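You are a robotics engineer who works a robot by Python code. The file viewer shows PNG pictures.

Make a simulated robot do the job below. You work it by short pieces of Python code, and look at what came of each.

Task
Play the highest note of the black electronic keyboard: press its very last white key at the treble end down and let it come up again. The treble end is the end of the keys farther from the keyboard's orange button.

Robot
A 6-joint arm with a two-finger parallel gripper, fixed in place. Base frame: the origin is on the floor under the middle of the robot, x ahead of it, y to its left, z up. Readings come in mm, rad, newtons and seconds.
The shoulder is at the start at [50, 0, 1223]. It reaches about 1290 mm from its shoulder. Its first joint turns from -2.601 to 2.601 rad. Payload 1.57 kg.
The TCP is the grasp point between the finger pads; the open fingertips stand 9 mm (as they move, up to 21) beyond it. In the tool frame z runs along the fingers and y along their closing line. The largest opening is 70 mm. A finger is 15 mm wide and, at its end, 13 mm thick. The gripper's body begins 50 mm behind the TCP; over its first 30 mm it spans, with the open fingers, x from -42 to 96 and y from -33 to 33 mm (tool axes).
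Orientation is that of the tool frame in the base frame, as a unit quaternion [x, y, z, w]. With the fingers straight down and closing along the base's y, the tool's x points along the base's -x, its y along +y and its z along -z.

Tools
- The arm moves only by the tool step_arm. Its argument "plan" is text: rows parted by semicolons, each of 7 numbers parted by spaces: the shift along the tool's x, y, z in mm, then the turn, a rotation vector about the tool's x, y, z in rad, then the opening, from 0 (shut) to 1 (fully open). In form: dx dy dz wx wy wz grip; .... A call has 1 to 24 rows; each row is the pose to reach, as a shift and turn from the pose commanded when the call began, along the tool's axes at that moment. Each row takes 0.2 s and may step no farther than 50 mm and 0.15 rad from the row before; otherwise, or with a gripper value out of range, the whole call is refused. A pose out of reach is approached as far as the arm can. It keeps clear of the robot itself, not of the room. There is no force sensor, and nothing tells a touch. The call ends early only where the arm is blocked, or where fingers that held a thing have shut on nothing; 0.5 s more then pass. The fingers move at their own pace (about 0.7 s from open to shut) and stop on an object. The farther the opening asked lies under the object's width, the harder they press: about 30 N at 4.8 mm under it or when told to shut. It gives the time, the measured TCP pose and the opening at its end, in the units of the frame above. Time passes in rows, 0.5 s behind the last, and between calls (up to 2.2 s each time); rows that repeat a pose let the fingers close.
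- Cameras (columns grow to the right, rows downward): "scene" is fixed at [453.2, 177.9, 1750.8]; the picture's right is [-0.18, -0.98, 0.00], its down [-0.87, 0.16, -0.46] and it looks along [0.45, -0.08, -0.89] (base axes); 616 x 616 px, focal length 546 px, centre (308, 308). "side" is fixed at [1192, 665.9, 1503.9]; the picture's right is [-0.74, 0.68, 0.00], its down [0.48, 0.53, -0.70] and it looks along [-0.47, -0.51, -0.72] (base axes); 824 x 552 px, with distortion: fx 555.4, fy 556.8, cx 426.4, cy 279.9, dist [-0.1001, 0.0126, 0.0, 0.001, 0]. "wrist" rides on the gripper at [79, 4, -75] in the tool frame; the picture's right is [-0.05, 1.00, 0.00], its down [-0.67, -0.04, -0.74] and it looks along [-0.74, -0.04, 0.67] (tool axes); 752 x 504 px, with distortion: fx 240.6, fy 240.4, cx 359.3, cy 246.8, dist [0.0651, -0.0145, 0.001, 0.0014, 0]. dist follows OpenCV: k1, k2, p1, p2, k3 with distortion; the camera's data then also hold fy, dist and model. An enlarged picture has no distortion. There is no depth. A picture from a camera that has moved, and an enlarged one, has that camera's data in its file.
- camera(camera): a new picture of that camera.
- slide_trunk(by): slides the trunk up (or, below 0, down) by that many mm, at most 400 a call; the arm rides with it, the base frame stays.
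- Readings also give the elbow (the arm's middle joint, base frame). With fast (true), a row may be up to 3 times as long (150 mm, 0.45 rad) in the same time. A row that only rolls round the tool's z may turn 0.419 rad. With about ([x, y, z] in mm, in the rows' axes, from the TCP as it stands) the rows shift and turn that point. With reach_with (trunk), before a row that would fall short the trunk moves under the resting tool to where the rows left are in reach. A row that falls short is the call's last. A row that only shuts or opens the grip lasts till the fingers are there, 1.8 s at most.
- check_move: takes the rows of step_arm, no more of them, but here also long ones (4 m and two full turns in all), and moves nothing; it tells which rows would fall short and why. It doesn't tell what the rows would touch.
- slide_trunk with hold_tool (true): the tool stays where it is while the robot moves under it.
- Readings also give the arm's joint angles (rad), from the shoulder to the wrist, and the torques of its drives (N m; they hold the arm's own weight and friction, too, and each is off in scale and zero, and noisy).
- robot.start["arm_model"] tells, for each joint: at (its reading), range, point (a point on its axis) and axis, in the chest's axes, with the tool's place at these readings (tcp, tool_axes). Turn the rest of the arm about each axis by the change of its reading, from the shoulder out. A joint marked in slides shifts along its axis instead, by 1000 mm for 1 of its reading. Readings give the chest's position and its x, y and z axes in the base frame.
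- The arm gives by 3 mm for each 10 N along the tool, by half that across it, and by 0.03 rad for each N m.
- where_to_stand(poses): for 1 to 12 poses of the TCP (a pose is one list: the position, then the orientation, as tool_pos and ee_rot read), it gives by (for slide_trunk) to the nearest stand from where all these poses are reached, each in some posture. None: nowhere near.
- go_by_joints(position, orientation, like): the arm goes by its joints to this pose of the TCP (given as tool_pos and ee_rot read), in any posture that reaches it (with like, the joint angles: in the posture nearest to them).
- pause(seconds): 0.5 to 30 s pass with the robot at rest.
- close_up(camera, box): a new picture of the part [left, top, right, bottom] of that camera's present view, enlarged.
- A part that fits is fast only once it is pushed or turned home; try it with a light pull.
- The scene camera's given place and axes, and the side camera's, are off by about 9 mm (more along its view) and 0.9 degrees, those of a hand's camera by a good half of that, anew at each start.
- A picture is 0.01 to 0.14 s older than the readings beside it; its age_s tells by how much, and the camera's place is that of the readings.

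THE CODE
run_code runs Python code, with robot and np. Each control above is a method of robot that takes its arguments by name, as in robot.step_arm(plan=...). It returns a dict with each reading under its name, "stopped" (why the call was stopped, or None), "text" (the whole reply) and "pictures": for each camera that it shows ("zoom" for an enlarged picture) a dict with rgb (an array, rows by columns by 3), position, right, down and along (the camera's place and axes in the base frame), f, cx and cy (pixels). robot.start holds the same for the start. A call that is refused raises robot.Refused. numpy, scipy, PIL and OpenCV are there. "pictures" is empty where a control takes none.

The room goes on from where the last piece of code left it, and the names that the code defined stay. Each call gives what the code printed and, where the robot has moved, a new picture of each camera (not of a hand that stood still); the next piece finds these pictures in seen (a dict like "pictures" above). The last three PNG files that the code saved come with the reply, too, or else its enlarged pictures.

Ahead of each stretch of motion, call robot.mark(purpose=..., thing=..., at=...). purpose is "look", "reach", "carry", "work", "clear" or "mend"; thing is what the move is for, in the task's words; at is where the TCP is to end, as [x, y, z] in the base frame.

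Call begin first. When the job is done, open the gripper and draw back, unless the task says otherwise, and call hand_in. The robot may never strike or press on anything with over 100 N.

Request:
begin()

```text
The code runs in /workdir/runs/start0.
time: 0.0
tool_pos: [641.1, -209.7, 1036.6]
ee_rot: [-0.001, 1.0, 0.0, 0.0]
grip_width: 69.7
joint angles: [0.34, 0.0, 0.073, 0.073, 0.0, -1.569, -0.34]
joint torques: [0.02, -0.06, -0.23, -0.25, 0.01, -0.02, 0.01]
elbow: [546.1, -175.1, 1224.3]
trunk travel left (down, up): [-718.0, 252.0]
chest position: [0.0, 1.5, 1222.8]
chest axes: [[1.0, 0.0004, 0.0001], [-0.0004, 1.0, 0.0], [-0.0001, 0.0, 1.0]]
at 0 s; pictures: scene, wrist, side
```

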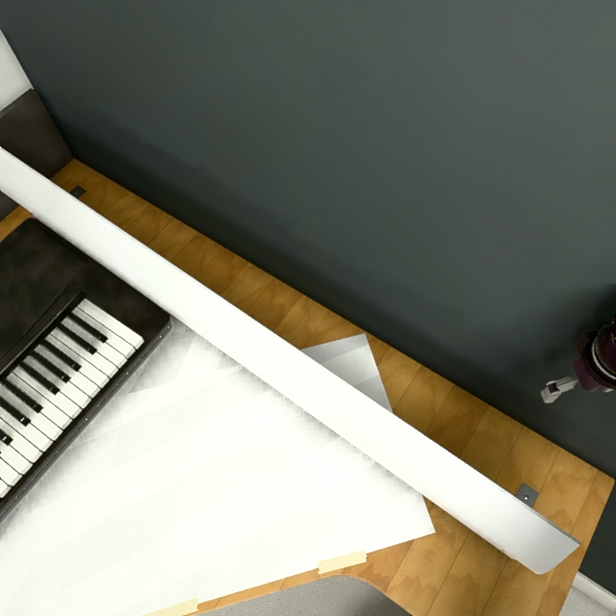

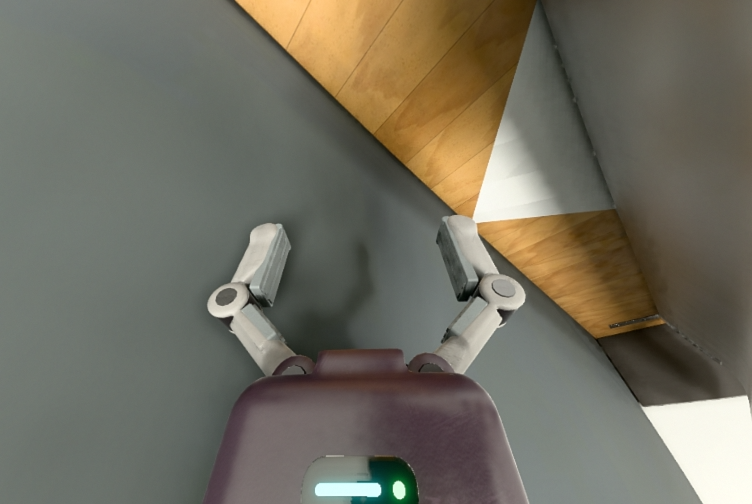

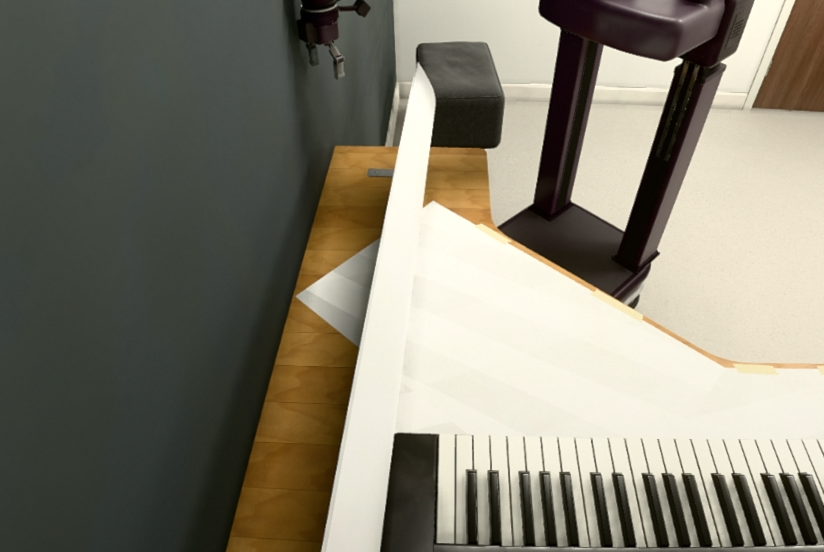

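```python
import pprint
for k,v in robot.start.items():
    if k!='pictures': print(k, ':', v)
for c,p in robot.start['pictures'].items():
    print(c,{k:v for k,v in p.items() if k!='rgb'})
r=robot.close_up(camera='scene',box=[0,200,300,500])
print(r['text'])
r=robot.close_up(camera='side',box=[360,300,824,552])
print(r['text'])
```

```text
stopped : None
text : time: 0.0
tool_pos: [641.1, -209.7, 1036.6]
ee_rot: [-0.001, 1.0, 0.0, 0.0]
grip_width: 69.7
joint angles: [0.34, 0.0, 0.073, 0.073, 0.0, -1.569, -0.34]
joint torques: [0.02, -0.06, -0.23, -0.25, 0.01, -0.02, 0.01]
elbow: [546.1, -175.1, 1224.3]
trunk travel left (down, up): [-718.0, 252.0]
chest position: [0.0, 1.5, 1222.8]
chest axes: [[1.0, 0.0004, 0.0001], [-0.0004, 1.0, 0.0], [-0.0001, 0.0, 1.0]]
time : 0.0
tool_pos : [641.1, -209.7, 1036.6]
ee_rot : [-0.001, 1.0, 0.0, 0.0]
grip_width : 69.7
joint angles : [0.34, 0.0, 0.073, 0.073, 0.0, -1.569, -0.34]
joint torques : [0.02, -0.06, -0.23, -0.25, 0.01, -0.02, 0.01]
elbow : [546.1, -175.1, 1224.3]
trunk travel left (down, up) : [-718.0, 252.0]
chest position : [0.0, 1.5, 1222.8]
chest axes : [[1.0, 0.0004, 0.0001], [-0.0004, 1.0, 0.0], [-0.0001, 0.0, 1.0]]
arm_model : {'at': [0.34034, 0.00017, 0.07365, 0.07365, 0.00035, -1.5694, -0.34104], 'range': [[-2.56563, 2.56563], [0.0, 0.0], [0.0, 0.31416], [0.0, 0.31416], [-2.86234, 2.86234], [-2.00713, 2.00713], [-3.00197, 3.00197]], 'point': [[50.1, 0.0, -109.8], [50.1, 0.0, 0.2], [458.9, -144.7, 0.1], [547.2, -176.0, 0.1], [547.2, -176.0, 0.1], [641.5, -209.4, 0.1], [641.5, -209.4, -64.9]], 'axis': [[-0.0001, 0.0, -1.0], [0.0, 0.0, 0.0], [0.9427, -0.3338, -0.0001], [0.9427, -0.3338, -0.0001], [0.9427, -0.3338, -0.0001], [-0.3338, -0.9427, -0.0004], [0.0014, -0.0001, -1.0]], 'slides': [False, False, True, True, False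, False, False], 'tcp': [641.7, -209.4, -186.0], 'tool_axes': [[-1.0, -0.0007, -0.0014], [-0.0007, 1.0, -0.0001], [0.0014, -0.0001, -1.0]]}
scene {'position': array([ 453.2,  177.9, 1750.8]), 'right': array([-0.1847, -0.9828,  0.    ]), 'down': array([-0.8749,  0.1644, -0.4555]), 'along': array([ 0.4476, -0.0841, -0.8903]), 'f': 545.9, 'cx': 308.0, 'cy': 308.0, 'age_s': 0.1}
wrist {'position': array([ 562.3, -205.3, 1111.8]), 'right': array([0.0527, 0.9986, 0.    ]), 'down': array([ 0.6643, -0.0351,  0.7466]), 'along': array([ 0.7456, -0.0392, -0.6652]), 'f': 240.6, 'cx': 359.3, 'cy': 246.8, 'fy': 240.4, 'dist': array([ 0.0651, -0.0145,  0.001 ,  0.0014,  0.    ]), 'model': 'radial', 'age_s': 0.091}
side {'position': array([1192. ,  665.9, 1503.9]), 'right': array([-0.7367,  0.6762,  0.    ]), 'down': array([ 0.4839,  0.5273, -0.6984]), 'along': array([-0.4723, -0.5146, -0.7157]), 'f': 555.4, 'cx': 426.4, 'cy': 279.9, 'fy': 556.8, 'dist': array([-0.1001,  0.0126,  0.    ,  0.001 ,  0.    ]), 'model': 'radial', 'age_s': 0.083}
2.05 times; it has an f, cx and cy of its own
1.65 times; it has an f, cx and cy of its own
at 0 s; pictures: 002_zoom.png, 003_zoom.png
```

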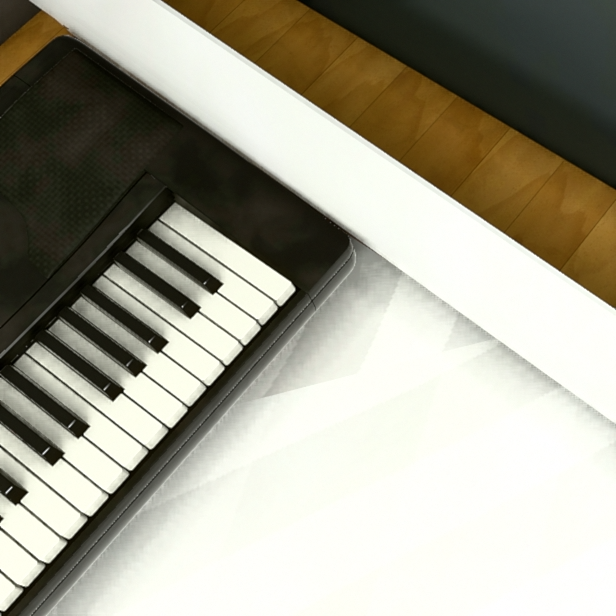

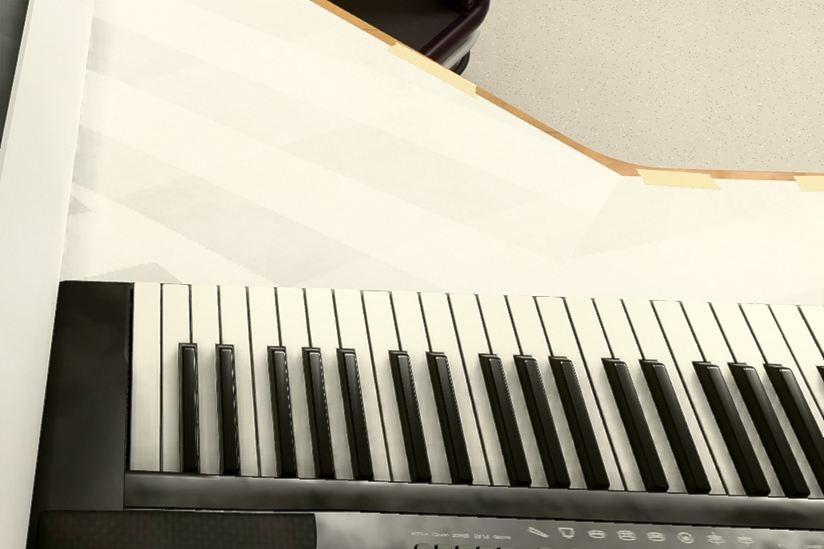

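```python
Z={}
Z['sc1']=robot.close_up(camera='scene',box=[50,275,160,385])['pictures']['zoom']
Z['si1']=robot.close_up(camera='side',box=[385,425,575,552])['pictures']['zoom']
Z['si2']=robot.close_up(camera='side',box=[600,402,824,552])['pictures']['zoom']
for c,p in Z.items():
    print(c,p['rgb'].shape,{k:v for k,v in p.items() if k!='rgb'})
```

```text
sc1 (616, 616, 3) {'position': array([ 453.2,  177.9, 1750.8]), 'right': array([-0.1847, -0.9828,  0.    ]), 'down': array([-0.8749,  0.1644, -0.4555]), 'along': array([ 0.4476, -0.0841, -0.8903]), 'f': 3056.9, 'cx': 1444.8, 'cy': 184.8, 'age_s': 0.1}
si1 (549, 824, 3) {'position': array([1192. ,  665.9, 1503.9]), 'right': array([-0.7367,  0.6762,  0.    ]), 'down': array([ 0.4839,  0.5273, -0.6984]), 'along': array([-0.4723, -0.5146, -0.7157]), 'f': 2270.4, 'cx': 186.1, 'cy': -596.1, 'age_s': 0.083}
si2 (549, 824, 3) {'position': array([1192. ,  665.9, 1503.9]), 'right': array([-0.7367,  0.6762,  0.    ]), 'down': array([ 0.4839,  0.5273, -0.6984]), 'along': array([-0.4723, -0.5146, -0.7157]), 'f': 1790.4, 'cx': -565.0, 'cy': -398.3, 'age_s': 0.083}
at 0 s; pictures: 004_zoom.png, 005_zoom.png, 006_zoom.png
```

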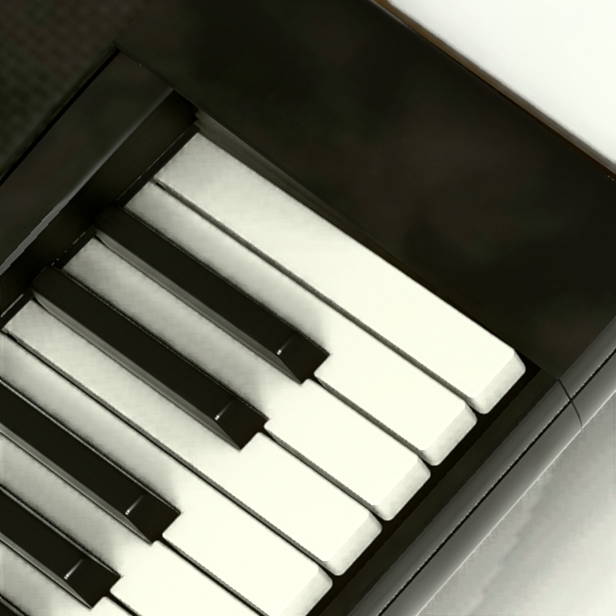

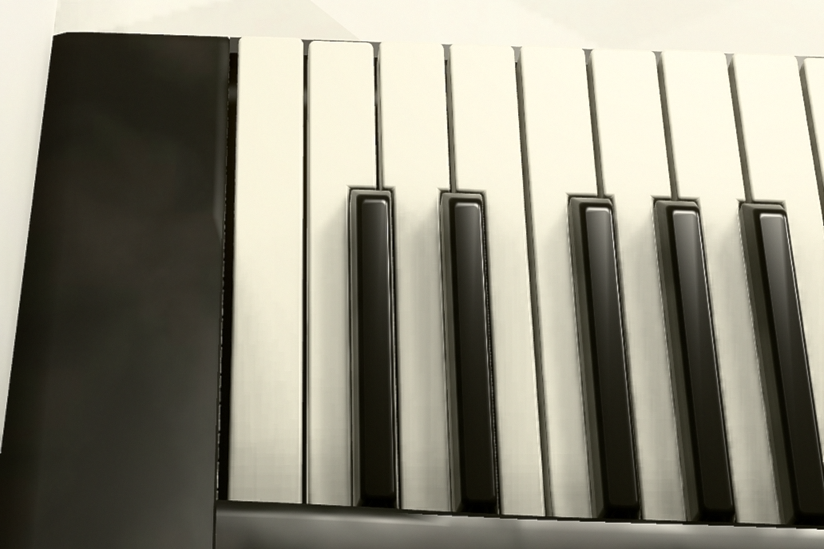

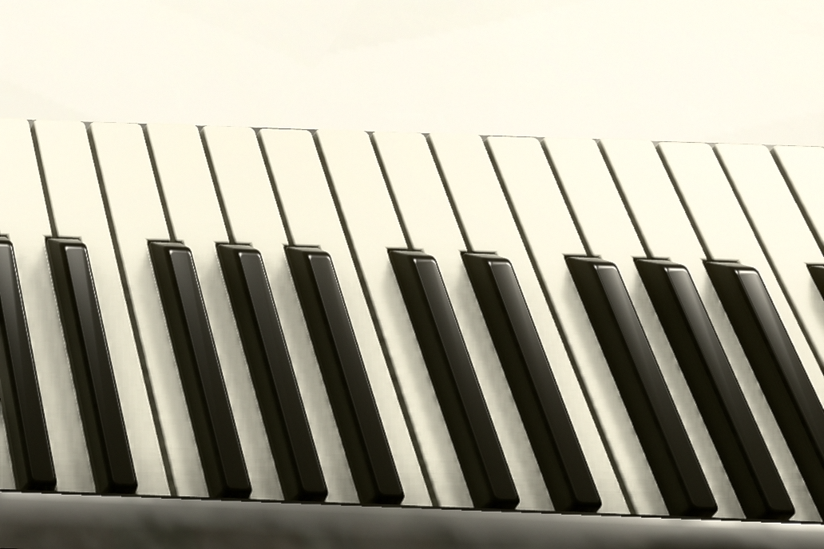

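```python
import cv2
from scipy.spatial.transform import Rotation as Rot
from PIL import Image, ImageDraw
P0=robot.start['pictures']
def ray(p,u,v):
    fy=p.get('fy',p['f'])
    if 'dist' in p and p['dist'] is not None:
        K=np.array([[p['f'],0,p['cx']],[0,fy,p['cy']],[0,0,1]])
        x,y=cv2.undistortPointsIter(np.array([[[u,v]]],float),K,np.array(p['dist']),None,None,(3,100,1e-9))[0,0]
    else:
        x,y=(u-p['cx'])/p['f'],(v-p['cy'])/fy
    d=x*np.array(p['right'])+y*np.array(p['down'])+np.array(p['along'])
    return np.array(p['position'],float),d/np.linalg.norm(d)
def proj(p,X):
    d=np.array(X,float)-p['position']
    c=np.array([d@p['right'],d@p['down'],d@p['along']])
    fy=p.get('fy',p['f'])
    K=np.array([[p['f'],0,p['cx']],[0,fy,p['cy']],[0,0,1]])
    dist=np.array(p['dist']) if 'dist' in p else np.zeros(5)
    return cv2.projectPoints(c[None],np.zeros(3),np.zeros(3),K,dist)[0][0,0]
def tri(*rays):
    A=np.zeros((3,3));b=np.zeros(3)
    for o,d in rays:
        M=np.eye(3)-np.outer(d,d);A+=M;b+=M@o
    X=np.linalg.solve(A,b)
    return X,[round(float(np.linalg.norm(np.cross(X-o,d))),1) for o,d in rays]
def onz(p,u,v,z):
    o,d=ray(p,u,v);return o+d*(z-o[2])/d[2]
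np.set_printoptions(precision=1,suppress=True)
pairs={'front outer':((514,348),(240,38)),'front inner':((472,396),(303,40)),'back outer':((197,133),(230,500)),'back inner':((156,178),(303,503)),
'gap2 front':((421,447),(377,43)),'gap3 front':((372,502),(447,45)),'gap4 front':((322,556),(517,47))}
for k,(a,b) in pairs.items():
    print(k,*tri(ray(Z['sc1'],*a),ray(Z['si1'],*b)))
pairs={'paper corner wall':((365,334),(296,296)),'paper corner 2':((435,532),(433,201)),'table corner':((614,480),(335,146)),'div top end':((580,543),(418,62)),'tape a':((319,568),(510,240))}
for k,(a,b) in pairs.items():
    print(k,*tri(ray(P0['scene'],*a),ray(P0['side'],*b)))
print('wrist paper', tri(ray(P0['scene'],365,334),ray(P0['side'],296,296),ray(P0['wrist'],474,222)))
Z['sc2']=robot.close_up(camera='scene',box=[466,440,616,590])['pictures']['zoom']
Z['si3']=robot.close_up(camera='side',box=[280,0,580,200])['pictures']['zoom']
Z['sc3']=robot.close_up(camera='scene',box=[0,80,200,280])['pictures']['zoom']
```

```text
front outer [922.4 403.8 816.5] [3.6, 3.6]
front inner [907.4 418.4 816.3] [3.5, 3.5]
back outer [1024.8  507.7  816.4] [3.7, 3.7]
back inner [1009.8  522.1  815.6] [3.4, 3.4]
gap2 front [891.  435.7 817.7] [2.9, 2.9]
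gap3 front [874.5 451.9 817.8] [3.0, 3.0]
gap4 front [858.2 468.2 818.4] [2.9, 2.9]
paper corner wall [890.3 -25.9 726.8] [3.8, 3.8]
paper corner 2 [499.6 -58.9 729.9] [5.3, 5.3]
table corner [ 524.1 -405.4  724.5] [4.7, 4.7]
div top end [ 441.1 -173.  1000.6] [4.0, 4.0]
tape a [480.1 151.6 739.5] [3.6, 3.6]
wrist paper (array([890.8,  -9.6, 753.9]), [16.4, 10.9, 12.2])
at 0 s; pictures: 007_zoom.png, 008_zoom.png, 009_zoom.png
```

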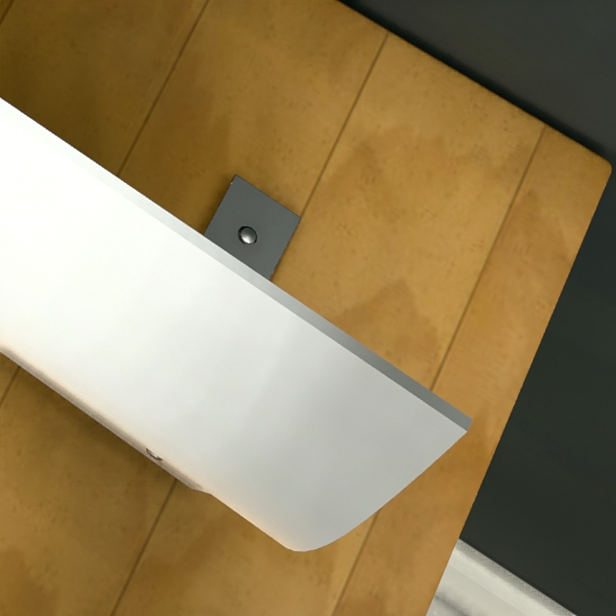

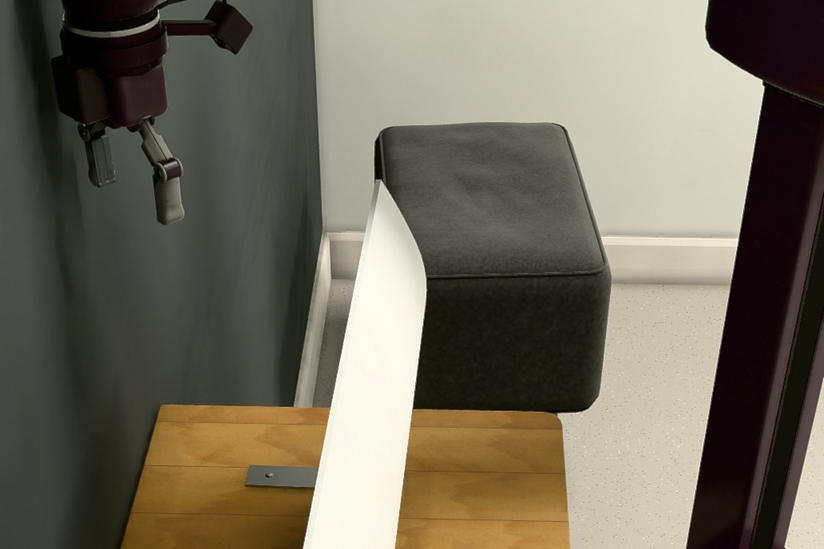

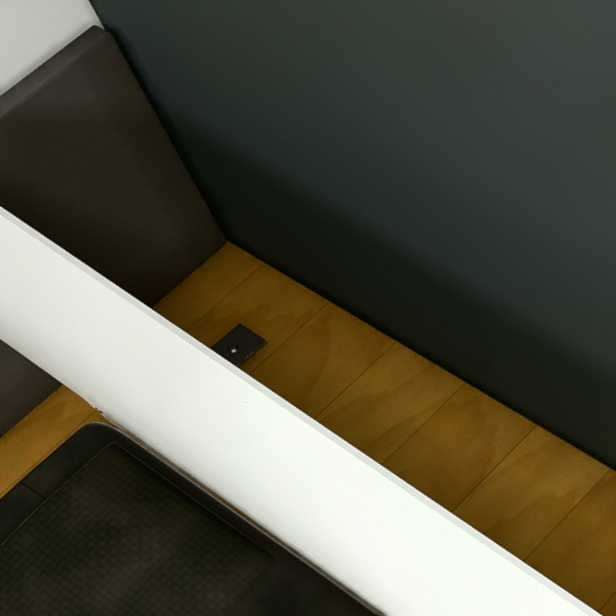

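```python
Z['sc4']=robot.close_up(camera='scene',box=[510,320,616,426])['pictures']['zoom']
Z['si4']=robot.close_up(camera='side',box=[270,0,408,92])['pictures']['zoom']
def draw(p,pts,name,scale=1):
    im=Image.fromarray(np.array(p['rgb']).astype(np.uint8))
    if scale!=1: im=im.resize((im.width*scale,im.height*scale),Image.BICUBIC)
    d=ImageDraw.Draw(im)
    for X in pts:
        u,v=proj(p,X)*scale;d.ellipse([u-2,v-2,u+2,v+2],fill='red')
    im.save(name)
T=np.array(robot.start['tool_pos'])
pts=[T]+[T+np.array([dx,s*dy,-9]) for s in(-1,1) for dy in (35,48) for dx in(-7.5,7.5)]+[P0['wrist']['position']]
draw(Z['sc4'],pts,'a.png');draw(Z['si4'],pts,'b.png');draw(P0['wrist'],pts[:-1],'c.png')
# top edge of panel
def plane(p,a,b):
    o,d1=ray(p,*a);_,d2=ray(p,*b);n=np.cross(d1,d2);return o,n/np.linalg.norm(n)
o,n=plane(P0['side'],(418,62),(321,551))
for uv in [(580,543),(300,350),(170,262),(0,147)]:
    oo,d=ray(P0['scene'],*uv);t=((o-oo)@n)/(d@n);print(uv,oo+t*d)
print(robot.check_move(plan='0 0 -60 0 0 0 1')['text'])
print(robot.check_move(plan='0 0 -60 0 0 0 1; -200 600 -60 0 0 0 1; -290 640 220 0 0 0 1')['text'])
```

```text
(580, 543) [ 437.3 -202.3  929.7]
(300, 350) [785.9 128.3 947. ]
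(170, 262) [995.9 321.7 936.8]
(0, 147) [1344.4  642.2  918.9]
would fall short: row 1 (row 1: the arm can't take that pose from this posture; short by 60.0 mm and 0.0 rad; no clear posture reaches the last pose from here; with reach_with the robot looks for a place from which the rows are in reach)
would fall short: row 1, 2, 3 (row 1: the arm can't take that pose from this posture; short by 60.0 mm and 0.0 rad; no clear posture reaches the last pose from here; with reach_with the robot looks for a place from which the rows are in reach)
at 0 s; pictures: scene, wrist, side, a.png, b.png, c.png
```

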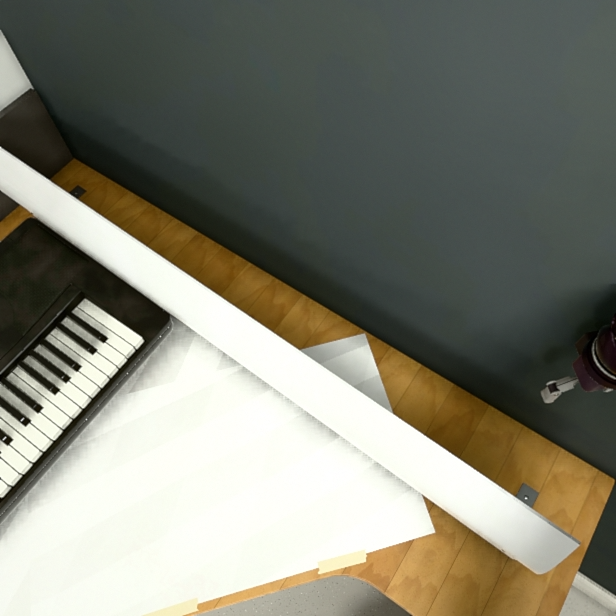

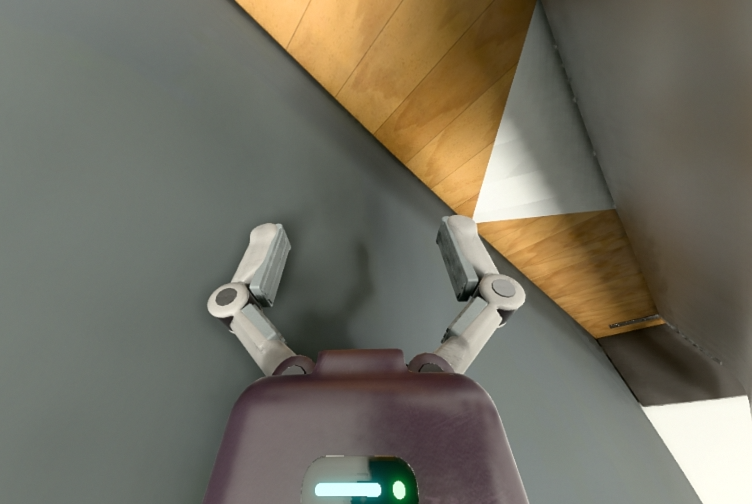

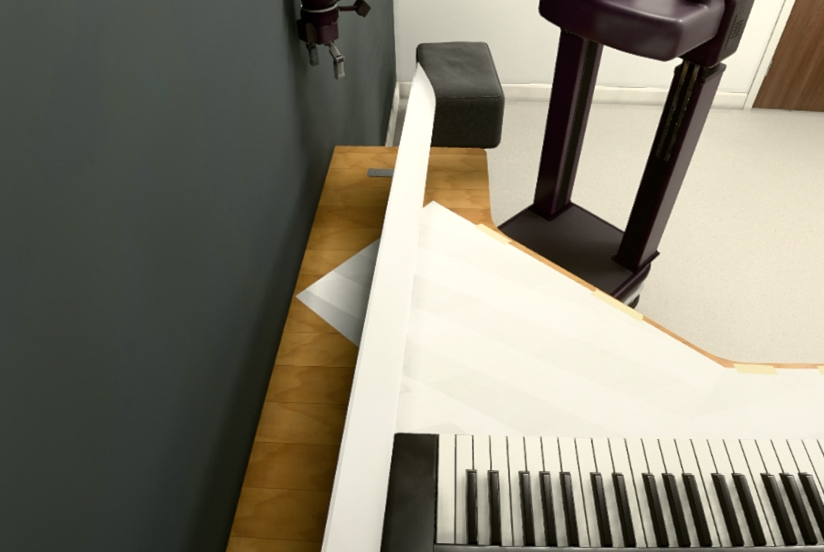

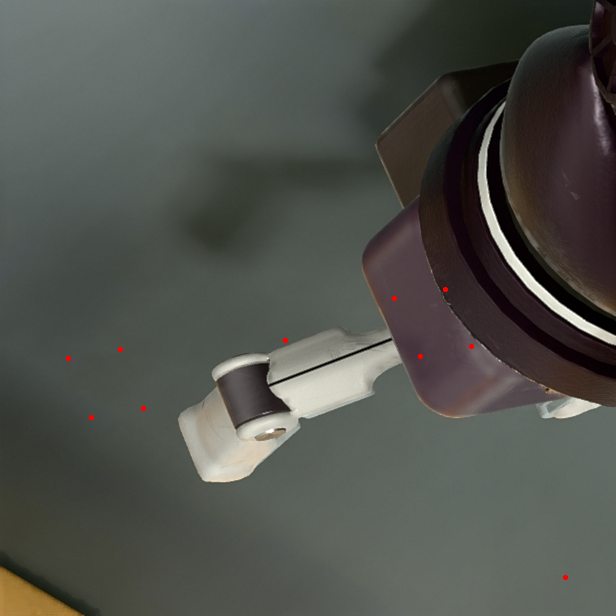

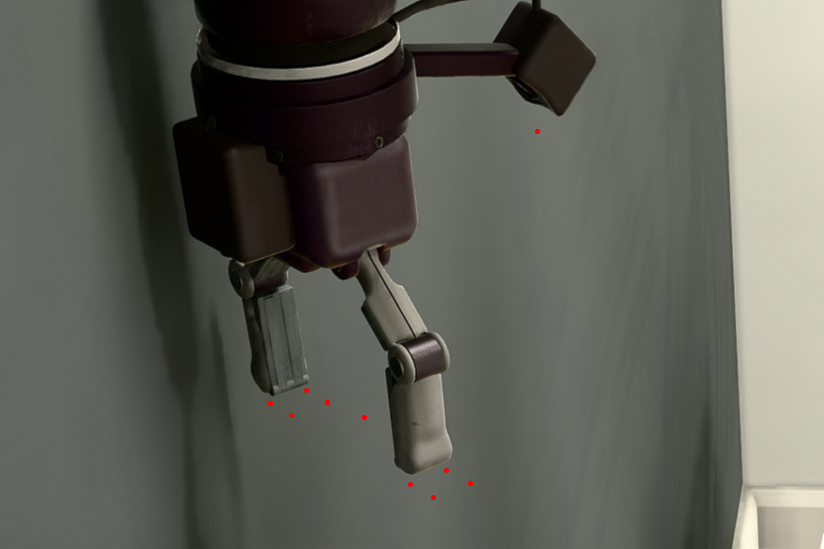

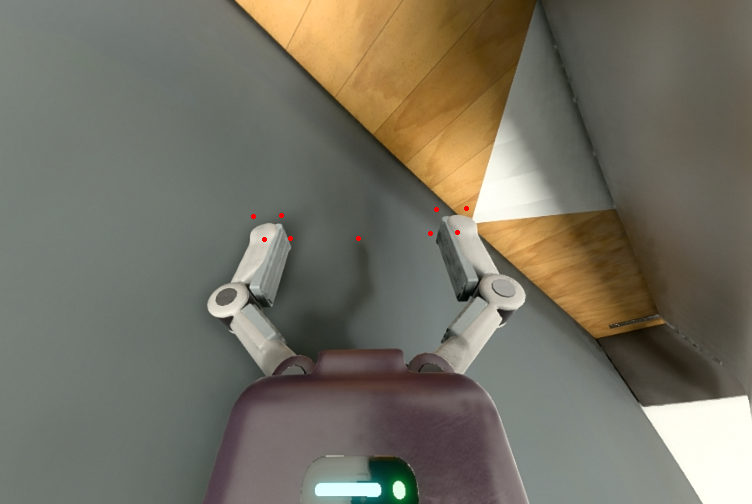

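```python
Z['w1']=robot.close_up(camera='wrist',box=[420,150,752,430])['pictures']['zoom']
Z['sc5']=robot.close_up(camera='scene',box=[280,310,586,616])['pictures']['zoom']
Z['si5']=robot.close_up(camera='side',box=[270,130,660,390])['pictures']['zoom']
for c in ['w1','sc5','si5']:
    p=Z[c];print(c,p['rgb'].shape,{k:v for k,v in p.items() if k!='rgb'})
```

```text
w1 (503, 752, 3) {'position': array([ 562.3, -205.3, 1111.8]), 'right': array([0.1, 1. , 0. ]), 'down': array([ 0.7, -0. ,  0.7]), 'along': array([ 0.7, -0. , -0.7]), 'f': 444.6, 'cx': 63.1, 'cy': 176.6, 'age_s': 0.091}
sc5 (616, 616, 3) {'position': array([ 453.2,  177.9, 1750.8]), 'right': array([-0.2, -1. ,  0. ]), 'down': array([-0.9,  0.2, -0.5]), 'along': array([ 0.4, -0.1, -0.9]), 'f': 1098.9, 'cx': 56.4, 'cy': -4.0, 'age_s': 0.1}
si5 (549, 824, 3) {'position': array([1192. ,  665.9, 1503.9]), 'right': array([-0.7,  0.7,  0. ]), 'down': array([ 0.5,  0.5, -0.7]), 'along': array([-0.5, -0.5, -0.7]), 'f': 1149.0, 'cx': 328.9, 'cy': 317.0, 'age_s': 0.083}
at 0 s; pictures: 015_zoom.png, 016_zoom.png, 017_zoom.png
```

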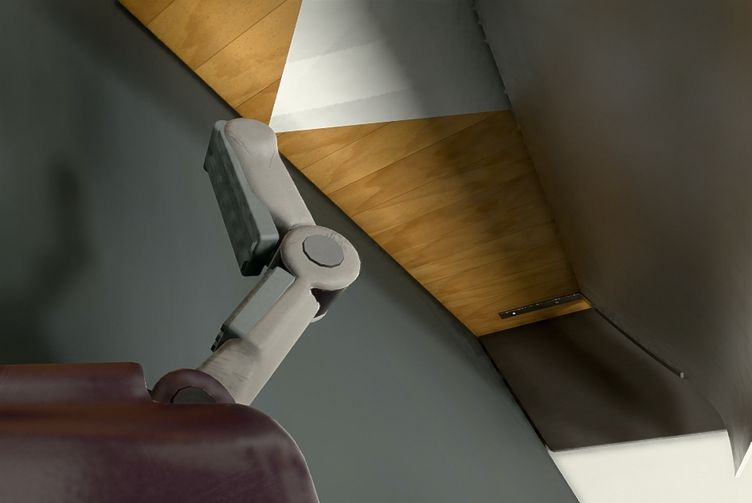

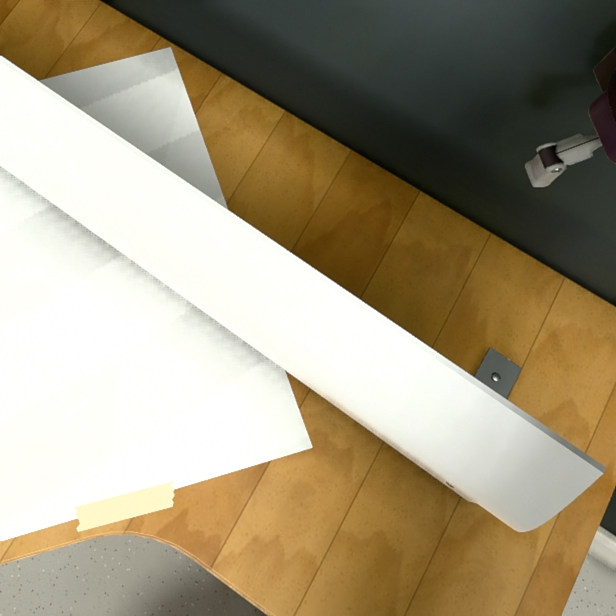

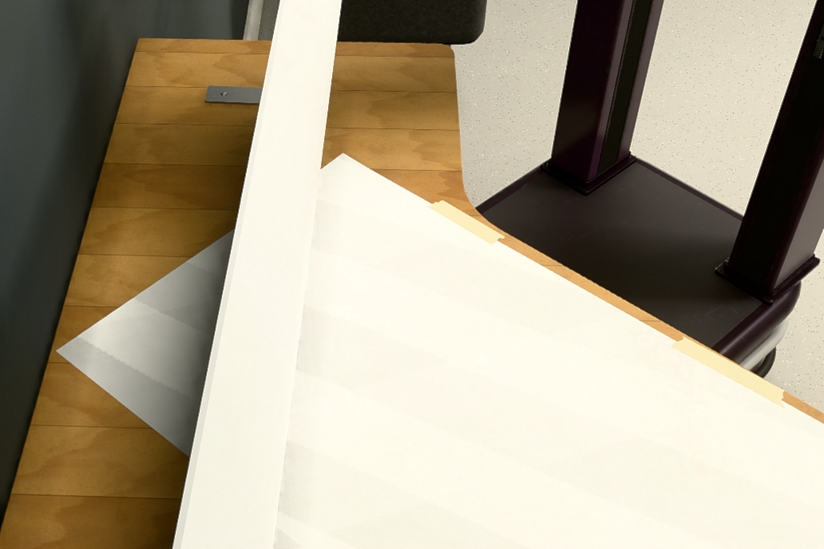

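```python
from scipy.optimize import least_squares
def camname(k): return {'sc':'scene','si':'side'}.get(k[:2],'wrist')
def corr(p,c):
    # c: 3 translation + 3 rotation, both in camera axes
    R=np.array([p['right'],p['down'],p['along']]).T
    R2=R@Rot.from_rotvec(c[3:]).as_matrix()
    q=dict(p);q['position']=np.array(p['position'])+R@c[:3]
    q['right'],q['down'],q['along']=R2.T
    return q
Z['sc0']=P0['scene'];Z['si0']=P0['side'];Z['w0']=P0['wrist']
obs={'t_pc':{'sc5':(171,47),'si5':(57,350),'w1':(268,133)},
't_pc2':{'sc5':(312,447),'si5':(344,153)},
't_screw':{'sc2':(247,235),'si3':(269,475)},
't_corner':{'sc2':(613,164),'si3':(160,405)},
'panel':{'sc2':(470,425),'si3':(378,181)},
't_tape1':{'sc5':(172,483),'si5':(431,205)},
't_tape2':{'sc5':(81,531),'si5':(503,237)},
't_fscrew':{'sc3':(234,350),'w1':(514,313)},
't_fcorner':{'sc3':(228,241),'w1':(478,336)},
'dark':{'sc3':(100,27),'w1':(552,451)},
'k_fo':{'sc1':(514,348),'si1':(240,38)},'k_fi':{'sc1':(472,396),'si1':(303,40)},
'k_g2':{'sc1':(421,447),'si1':(377,43)},'k_g4':{'sc1':(322,556),'si1':(517,47)},
'k_bi':{'sc1':(156,178),'si1':(303,503)},
'f_a':{'sc4':(192,450),'si4':(428,460)},
'f_b':{'si4':(290,391),'w0':(287,235)},
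'f_c':{'w0':(440,228)},
'f_kn':{'sc4':(270,434),'w0':(503,288)},
}
known={'f_a':(T+[0,47,-5],2.5),'f_b':(T+[0,-35,-8],1.5),'f_c':(T+[0,35,-8],1.5),'f_kn':(T+[-9,50,28],[2,8,8])}
def BA(obs,known,verbose=True):
    names=list(obs)
    X0=[known[n][0] if n in known else tri(*[ray(Z[k],*uv) for k,uv in obs[n].items()])[0] for n in names]
    ci={'scene':0,'side':1,'wrist':2}
    sig=np.array([[6,6,10,.011,.011,.011]]*2+[[3,3,5,.006,.006,.006]])
    def res(x,pr=False):
        C=x[:18].reshape(3,6);X=x[20:].reshape(-1,3);r=list((C/sig).ravel())
        for n,Xi in zip(names,X):
            e_=[]
            for k,uv in obs[n].items():
                cn=camname(k);s=Z[k]['f']/P0[cn]['f']
                e=(proj(corr(Z[k],C[ci[cn]]),Xi)-uv)/s
                r+=list(e/0.7);e_.append((k,e))
            if n in known: r+=list((Xi-known[n][0])/np.array(known[n][1]))
            if n.startswith('t_'): r.append((Xi[2]-x[18])/1.5)
            if n.startswith('k_'): r.append((Xi[2]-x[19])/1.0)
            if pr: print(n,Xi,e_)
        return np.array(r)
    x0=np.r_[np.zeros(18),740,820,np.ravel(X0)]
    s=least_squares(res,x0,x_scale=np.r_[sig.ravel(),np.ones(len(x0)-18)*5],loss='soft_l1',f_scale=2)
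    if verbose: res(s.x,True)
    C=s.x[:18].reshape(3,6)
    cov=np.linalg.inv(s.jac.T@s.jac)
    print('t',C[:,:3],'rot deg',np.degrees(C[:,3:]),'z',s.x[18:20],'+-',np.sqrt(np.diag(cov))[18:20])
    return {k:C[i] for k,i in ci.items()},dict(zip(names,s.x[20:].reshape(-1,3)))
C,X=BA(obs,known)
```

```text
t_pc [901.3  -2.3 750.3] [('sc5', array([-0.2,  0.1])), ('si5', array([-0.3, -0.1])), ('w1', array([ 0.1, -0.2]))]
t_pc2 [521.1 -34.  750.5] [('sc5', array([0. , 0.1])), ('si5', array([-0.1,  0.2]))]
t_screw [ 546.3 -204.1  750.6] [('sc2', array([0.1, 0.1])), ('si3', array([-0. ,  0.4]))]
t_corner [ 546.  -366.9  749.3] [('sc2', array([-0.2, -0.2])), ('si3', array([ 0.1, -0.7]))]
panel [ 461.7 -148.7 1009.1] [('sc2', array([-0. ,  0.1])), ('si3', array([-0.1, -0. ]))]
t_tape1 [515.3  87.1 750.6] [('sc5', array([-0.1,  0.3])), ('si5', array([-0.3,  0.2]))]
t_tape2 [494.8 167.2 749.3] [('sc5', array([ 0. , -0.3])), ('si5', array([ 0.4, -0.4]))]
t_fscrew [1373.9  572.1  750.4] [('sc3', array([-0.1, -0.1])), ('w1', array([-0.1, -0.3]))]
t_fcorner [1485.4  578.4  749.9] [('sc3', array([0. , 0.1])), ('w1', array([0.1, 0.3]))]
dark [1494.6  588.1  947.6] [('sc3', array([-0. ,  0.1])), ('w1', array([-0.1,  0.1]))]
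k_fo [932.5 414.4 836.1] [('sc1', array([-0. , -0.2])), ('si1', array([ 0.1, -0.1]))]
k_fi [918.  428.6 836.1] [('sc1', array([-0.1, -0.3])), ('si1', array([ 0.1, -0.2]))]
k_g2 [901.9 445.5 836.4] [('sc1', array([-0.2,  0.2])), ('si1', array([-0.2, -0. ]))]
k_g4 [870.  477.1 836.5] [('sc1', array([-0.1,  0.2])), ('si1', array([-0.2,  0.1]))]
k_bi [1017.8  529.4  836.6] [('sc1', array([ 0.5, -0.1])), ('si1', array([0.3, 0.2]))]
f_a [ 640.8 -163.2 1032.2] [('sc4', array([ 0.1, -0.3])), ('si4', array([0.4, 0.2]))]
f_b [ 641.2 -245.  1029. ] [('si4', array([-0. ,  0.1])), ('w0', array([ 0., -0.]))]
f_c [ 640.9 -174.2 1028.6] [('w0', array([-0.,  0.]))]
f_kn [ 632.3 -164.5 1066. ] [('sc4', array([-0. ,  0.1])), ('w0', array([-0.,  0.]))]
t [[-4.4 -4.7 16.2]
 [ 4.   1.9 -0.3]
 [-1.3 -2.   2.1]] rot deg [[ 0.6 -0.8  0.1]
 [-0.2  0.   0.2]
 [ 0.2 -0.1 -0. ]] z [750.1 836.3] +- [3.2 3.4]
at 0 s; pictures: none, as the robot has not moved
```

```python
def cz(k): return corr(Z[k],C[camname(k)])
a=X['k_bi']-X['k_fi'];a[2]=0;a/=np.linalg.norm(a);n=np.array([-a[1],a[0],0])
KF=(X['k_fo']+X['k_fi'])/2
print('heading',np.degrees(np.arctan2(a[1],a[0])),KF)
def kc(P): return np.array([(P-KF)@a,(P-KF)@n,P[2]])
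for k in X: print(k,kc(X[k]))
def onplane(p,uv,o,nn):
    oo,d=ray(p,*uv);return oo+d*((o-oo)@nn)/(d@nn)
print('profile scene')
for uv in [(467,431),(430,468),(390,503),(350,533),(320,548),(297,551)]: print(kc(onplane(cz('sc2'),uv,X['panel'],a)))
print('profile side')
for uv in [(381,181),(400,212),(417,243),(425,270),(426,292)]: print(kc(onplane(cz('si3'),uv,X['panel'],a)))
print('top edge');
for uv in [(0,207),(300,410),(600,615)]: print(kc(onz(cz('sc3'),*uv,1009)))
print(kc(onz(cz('si0'),321,551,1009)),kc(onz(cz('si0'),360,340,1009)))
print('bulge silhouette',kc(onz(cz('si1'),52,40,880)),kc(onz(cz('si1'),2,450,880)))
print('cheek',kc(onz(cz('si1'),229,40,838)),kc(onz(cz('si1'),58,34,838)))

def pose(r): return np.array(r['tool_pos'],float),Rot.from_quat(r['ee_rot'])
def plan_from(p0,R0,way):
    rows=[]
    for p,R,g in way:
        d=R0.inv().apply(np.array(p)-p0);w=(R0.inv()*R).as_rotvec()
        rows.append(' '.join(f'{x:.2f}' for x in d)+' '+' '.join(f'{x:.4f}' for x in w)+f' {g:.3f}')
    return '; '.join(rows)
RD=Rot.from_quat([0,1,0,0])
def yawR(deg): return Rot.from_euler('z',deg,degrees=True)*RD
p0,R0=pose(robot.start)
PT=KF+28*a
hd=np.degrees(np.arctan2(a[1],a[0]))
print(robot.check_move(plan=plan_from(p0,R0,[([700,250,p0[2]],yawR(43),1),([PT[0],PT[1],p0[2]],yawR(hd-90),0)]))['text'])
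print(robot.where_to_stand(poses=[[float(PT[0]),float(PT[1]),850.]+[float(x) for x in yawR(hd-90).as_quat()]])['text'])
```

```text
heading 45.27283817913193 [925.2 421.5 836.1]
t_pc [-318.  -281.3  750.3]
t_pc2 [-608.   -33.4  750.5]
t_screw [-711.1 -171.   750.6]
t_corner [-827.  -285.4  749.3]
panel [-731.3  -72.  1009.1]
t_tape1 [-526.1   55.9  750.6]
t_tape2 [-483.6  126.8  749.3]
t_fscrew [ 422.8 -212.8  750.4]
t_fcorner [ 505.7 -287.6  749.9]
dark [ 519.  -287.3  947.6]
k_fo [  0.1 -10.1 836.1]
k_fi [ -0.1  10.1 836.1]
k_g2 [  0.6  33.4 836.4]
k_g4 [  0.6  78.3 836.5]
k_bi [141.8  10.1 836.6]
f_a [-615.6 -209.4 1032.2]
f_b [-673.4 -267.2 1029. ]
f_c [-623.3 -217.2 1028.6]
f_kn [-622.5 -204.3 1066. ]
profile scene
[-731.3  -70.1 1008.7]
[-731.3  -59.1  992.2]
[-731.3  -48.7  972. ]
[-731.3  -39.6  949. ]
[-731.3  -35.2  928.1]
[-731.3  -34.9  907.8]
profile side
[-731.3  -69.5 1009. ]
[-731.3  -55.   984.6]
[-731.3  -41.7  959.5]
[-731.3  -35.2  936.8]
[-731.3  -34.2  917.8]
top edge
[ 374.6 -115.4 1009. ]
[ 122.1 -106.3 1009. ]
[ -96.9  -97.6 1009. ]
[ 210.2 -110.5 1009. ] [ -19.6 -102.7 1009. ]
bulge silhouette [ 26.6 -66.9 880. ] [145.4 -71.1 880. ]
cheek [  2.  -13.8 838. ] [  1.7 -68.8 838. ]
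every row is in reach
by: None
at 0 s; pictures: scene, wrist, side
```

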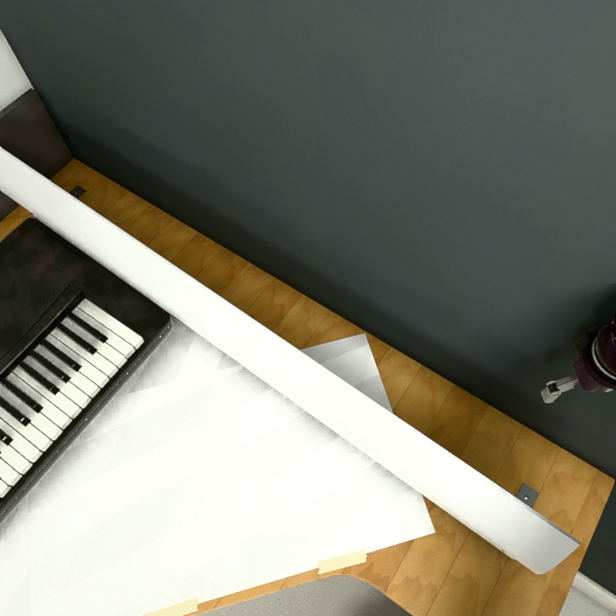

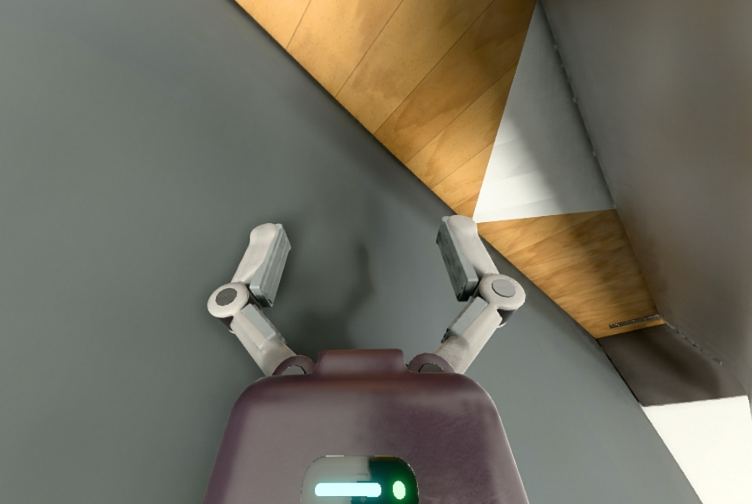

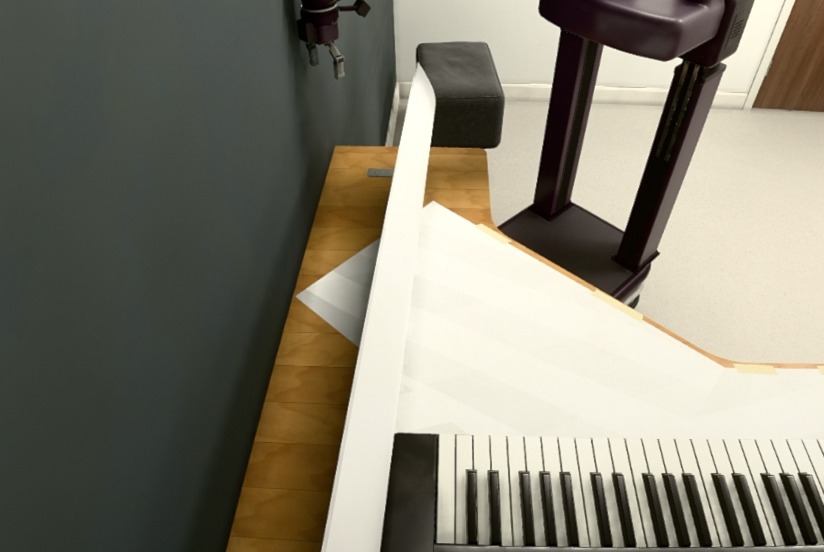

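```python
def prof(N,ramp=2):
    v=np.ones(N)
    for i in range(min(ramp,N//2)):
        v[i]=v[-1-i]=(i+1)/(ramp+1)
    return np.cumsum(v)/v.sum()
robot.mark(purpose='reach',thing='last white key at the treble end',at=[700,250,1077])
r=robot.slide_trunk(by=40);print(r['text'])
p0,R0=pose(r)
assert p0[2]>1070
M=np.array([700,250,p0[2]])
way=[(p0+s*(M-p0),yawR(43*s),1) for s in prof(12)]
r1=robot.step_arm(plan=plan_from(p0,R0,way));print(r1['text'])
```

```text
time: 1.1
tool_pos: [640.8, -209.2, 1077.3]
ee_rot: [-0.001, 1.0, 0.0, 0.0]
grip_width: 69.7
joint angles: [0.34, 0.0, 0.073, 0.073, 0.0, -1.569, -0.34]
joint torques: [0.07, -0.05, -0.02, -0.11, 0.03, 0.0, 0.01]
elbow: [547.6, -176.9, 1266.6]
trunk travel left (down, up): [-758.0, 212.0]
chest position: [0.4, -0.5, 1262.8]
chest axes: [[1.0, 0.0004, 0.0], [-0.0004, 1.0, 0.0], [0.0, 0.0, 1.0]]
time: 3.1
tool_pos: [686.2, 99.6, 1076.5]
ee_rot: [-0.25, 0.968, -0.003, 0.002]
grip_width: 69.7
joint angles: [-0.159, 0.0, 0.08, 0.08, -0.003, -1.566, -0.346]
joint torques: [-0.26, -0.07, 0.5, 0.31, 0.09, 0.1, -0.02]
elbow: [585.0, 86.4, 1262.2]
out of reach, approached as far as the arm can: row 8 (row 8: the arm can't take that pose from this posture; short by 12.0 mm and 0.017 rad)
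joints allow a turn about the tool's z of: [3.316, -2.618]
trunk travel left (down, up): [-758.0, 212.0]
chest position: [0.3, -0.8, 1262.8]
chest axes: [[1.0, 0.0004, 0.0001], [-0.0004, 1.0, 0.0003], [-0.0001, -0.0003, 1.0]]
at 3 s; pictures: scene, wrist, side
```

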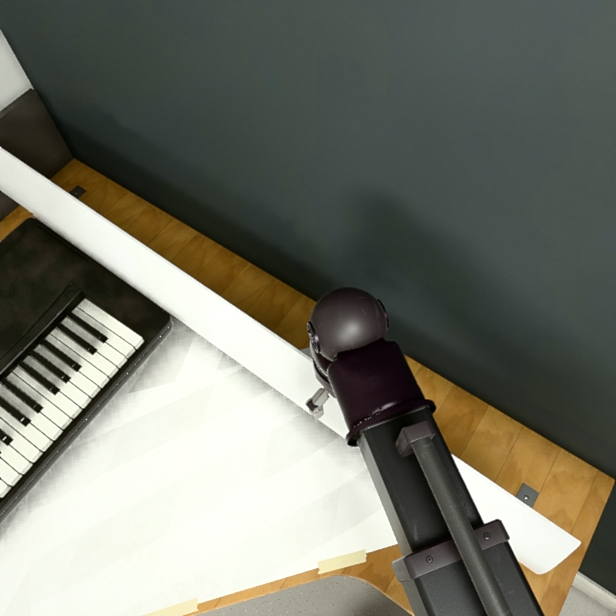

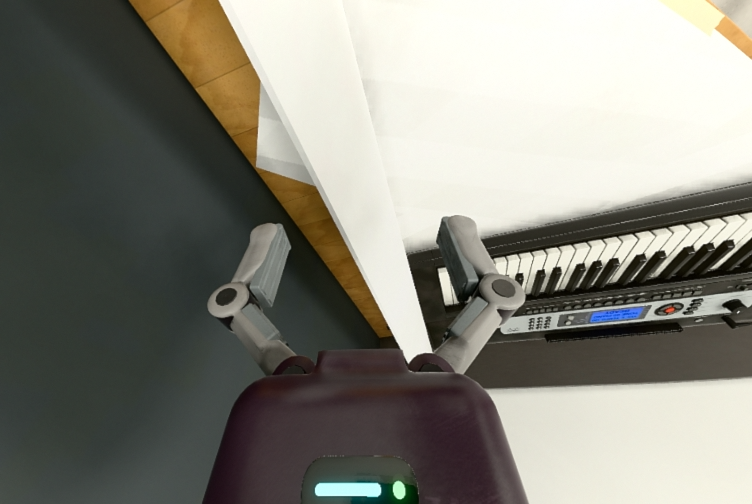

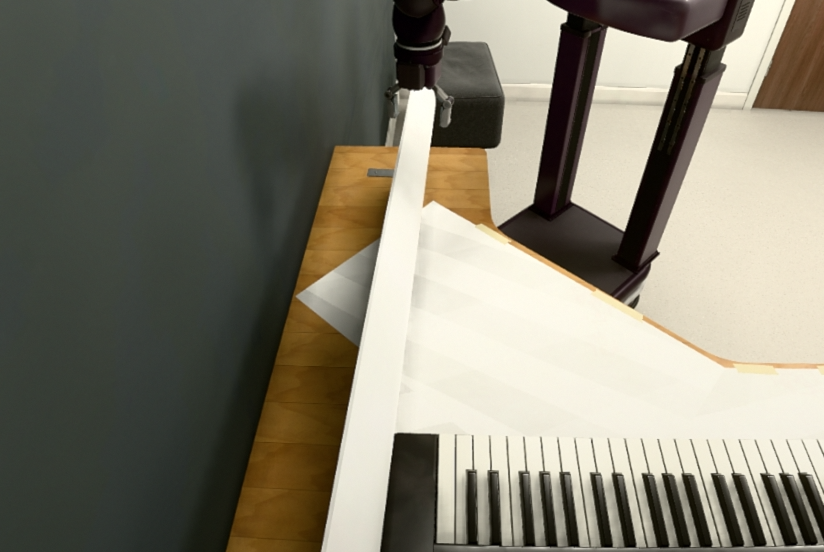

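```python
S1=dict(seen)
Z['w1_0']=S1['wrist'];Z['sc1_0']=S1['scene'];Z['si1_0']=S1['side']
Z['w2']=robot.close_up(camera='wrist',box=[490,180,752,355])['pictures']['zoom']
Z['w3']=robot.close_up(camera='wrist',box=[410,230,560,330])['pictures']['zoom']
print('orange',kc(onz(cz('w1_0'),670,310,850)))
print('key front at image edge',kc(onz(cz('w1_0'),750,222,836)))
print('knob',kc(onz(cz('w1_0'),735,307,852)))
Image.fromarray(Z['w2']['rgb']).save('a.png');Image.fromarray(Z['w3']['rgb']).save('b.png')
Image.fromarray(S1['wrist']['rgb'][170:400,400:752]).rotate(180).resize((1408,920),Image.LANCZOS).save('c.png')
```

```text
orange [287.8 473.2 850. ]
key front at image edge [  2.8 464.4 836. ]
knob [306.1 592.4 852. ]
at 3 s; pictures: a.png, b.png, c.png
```

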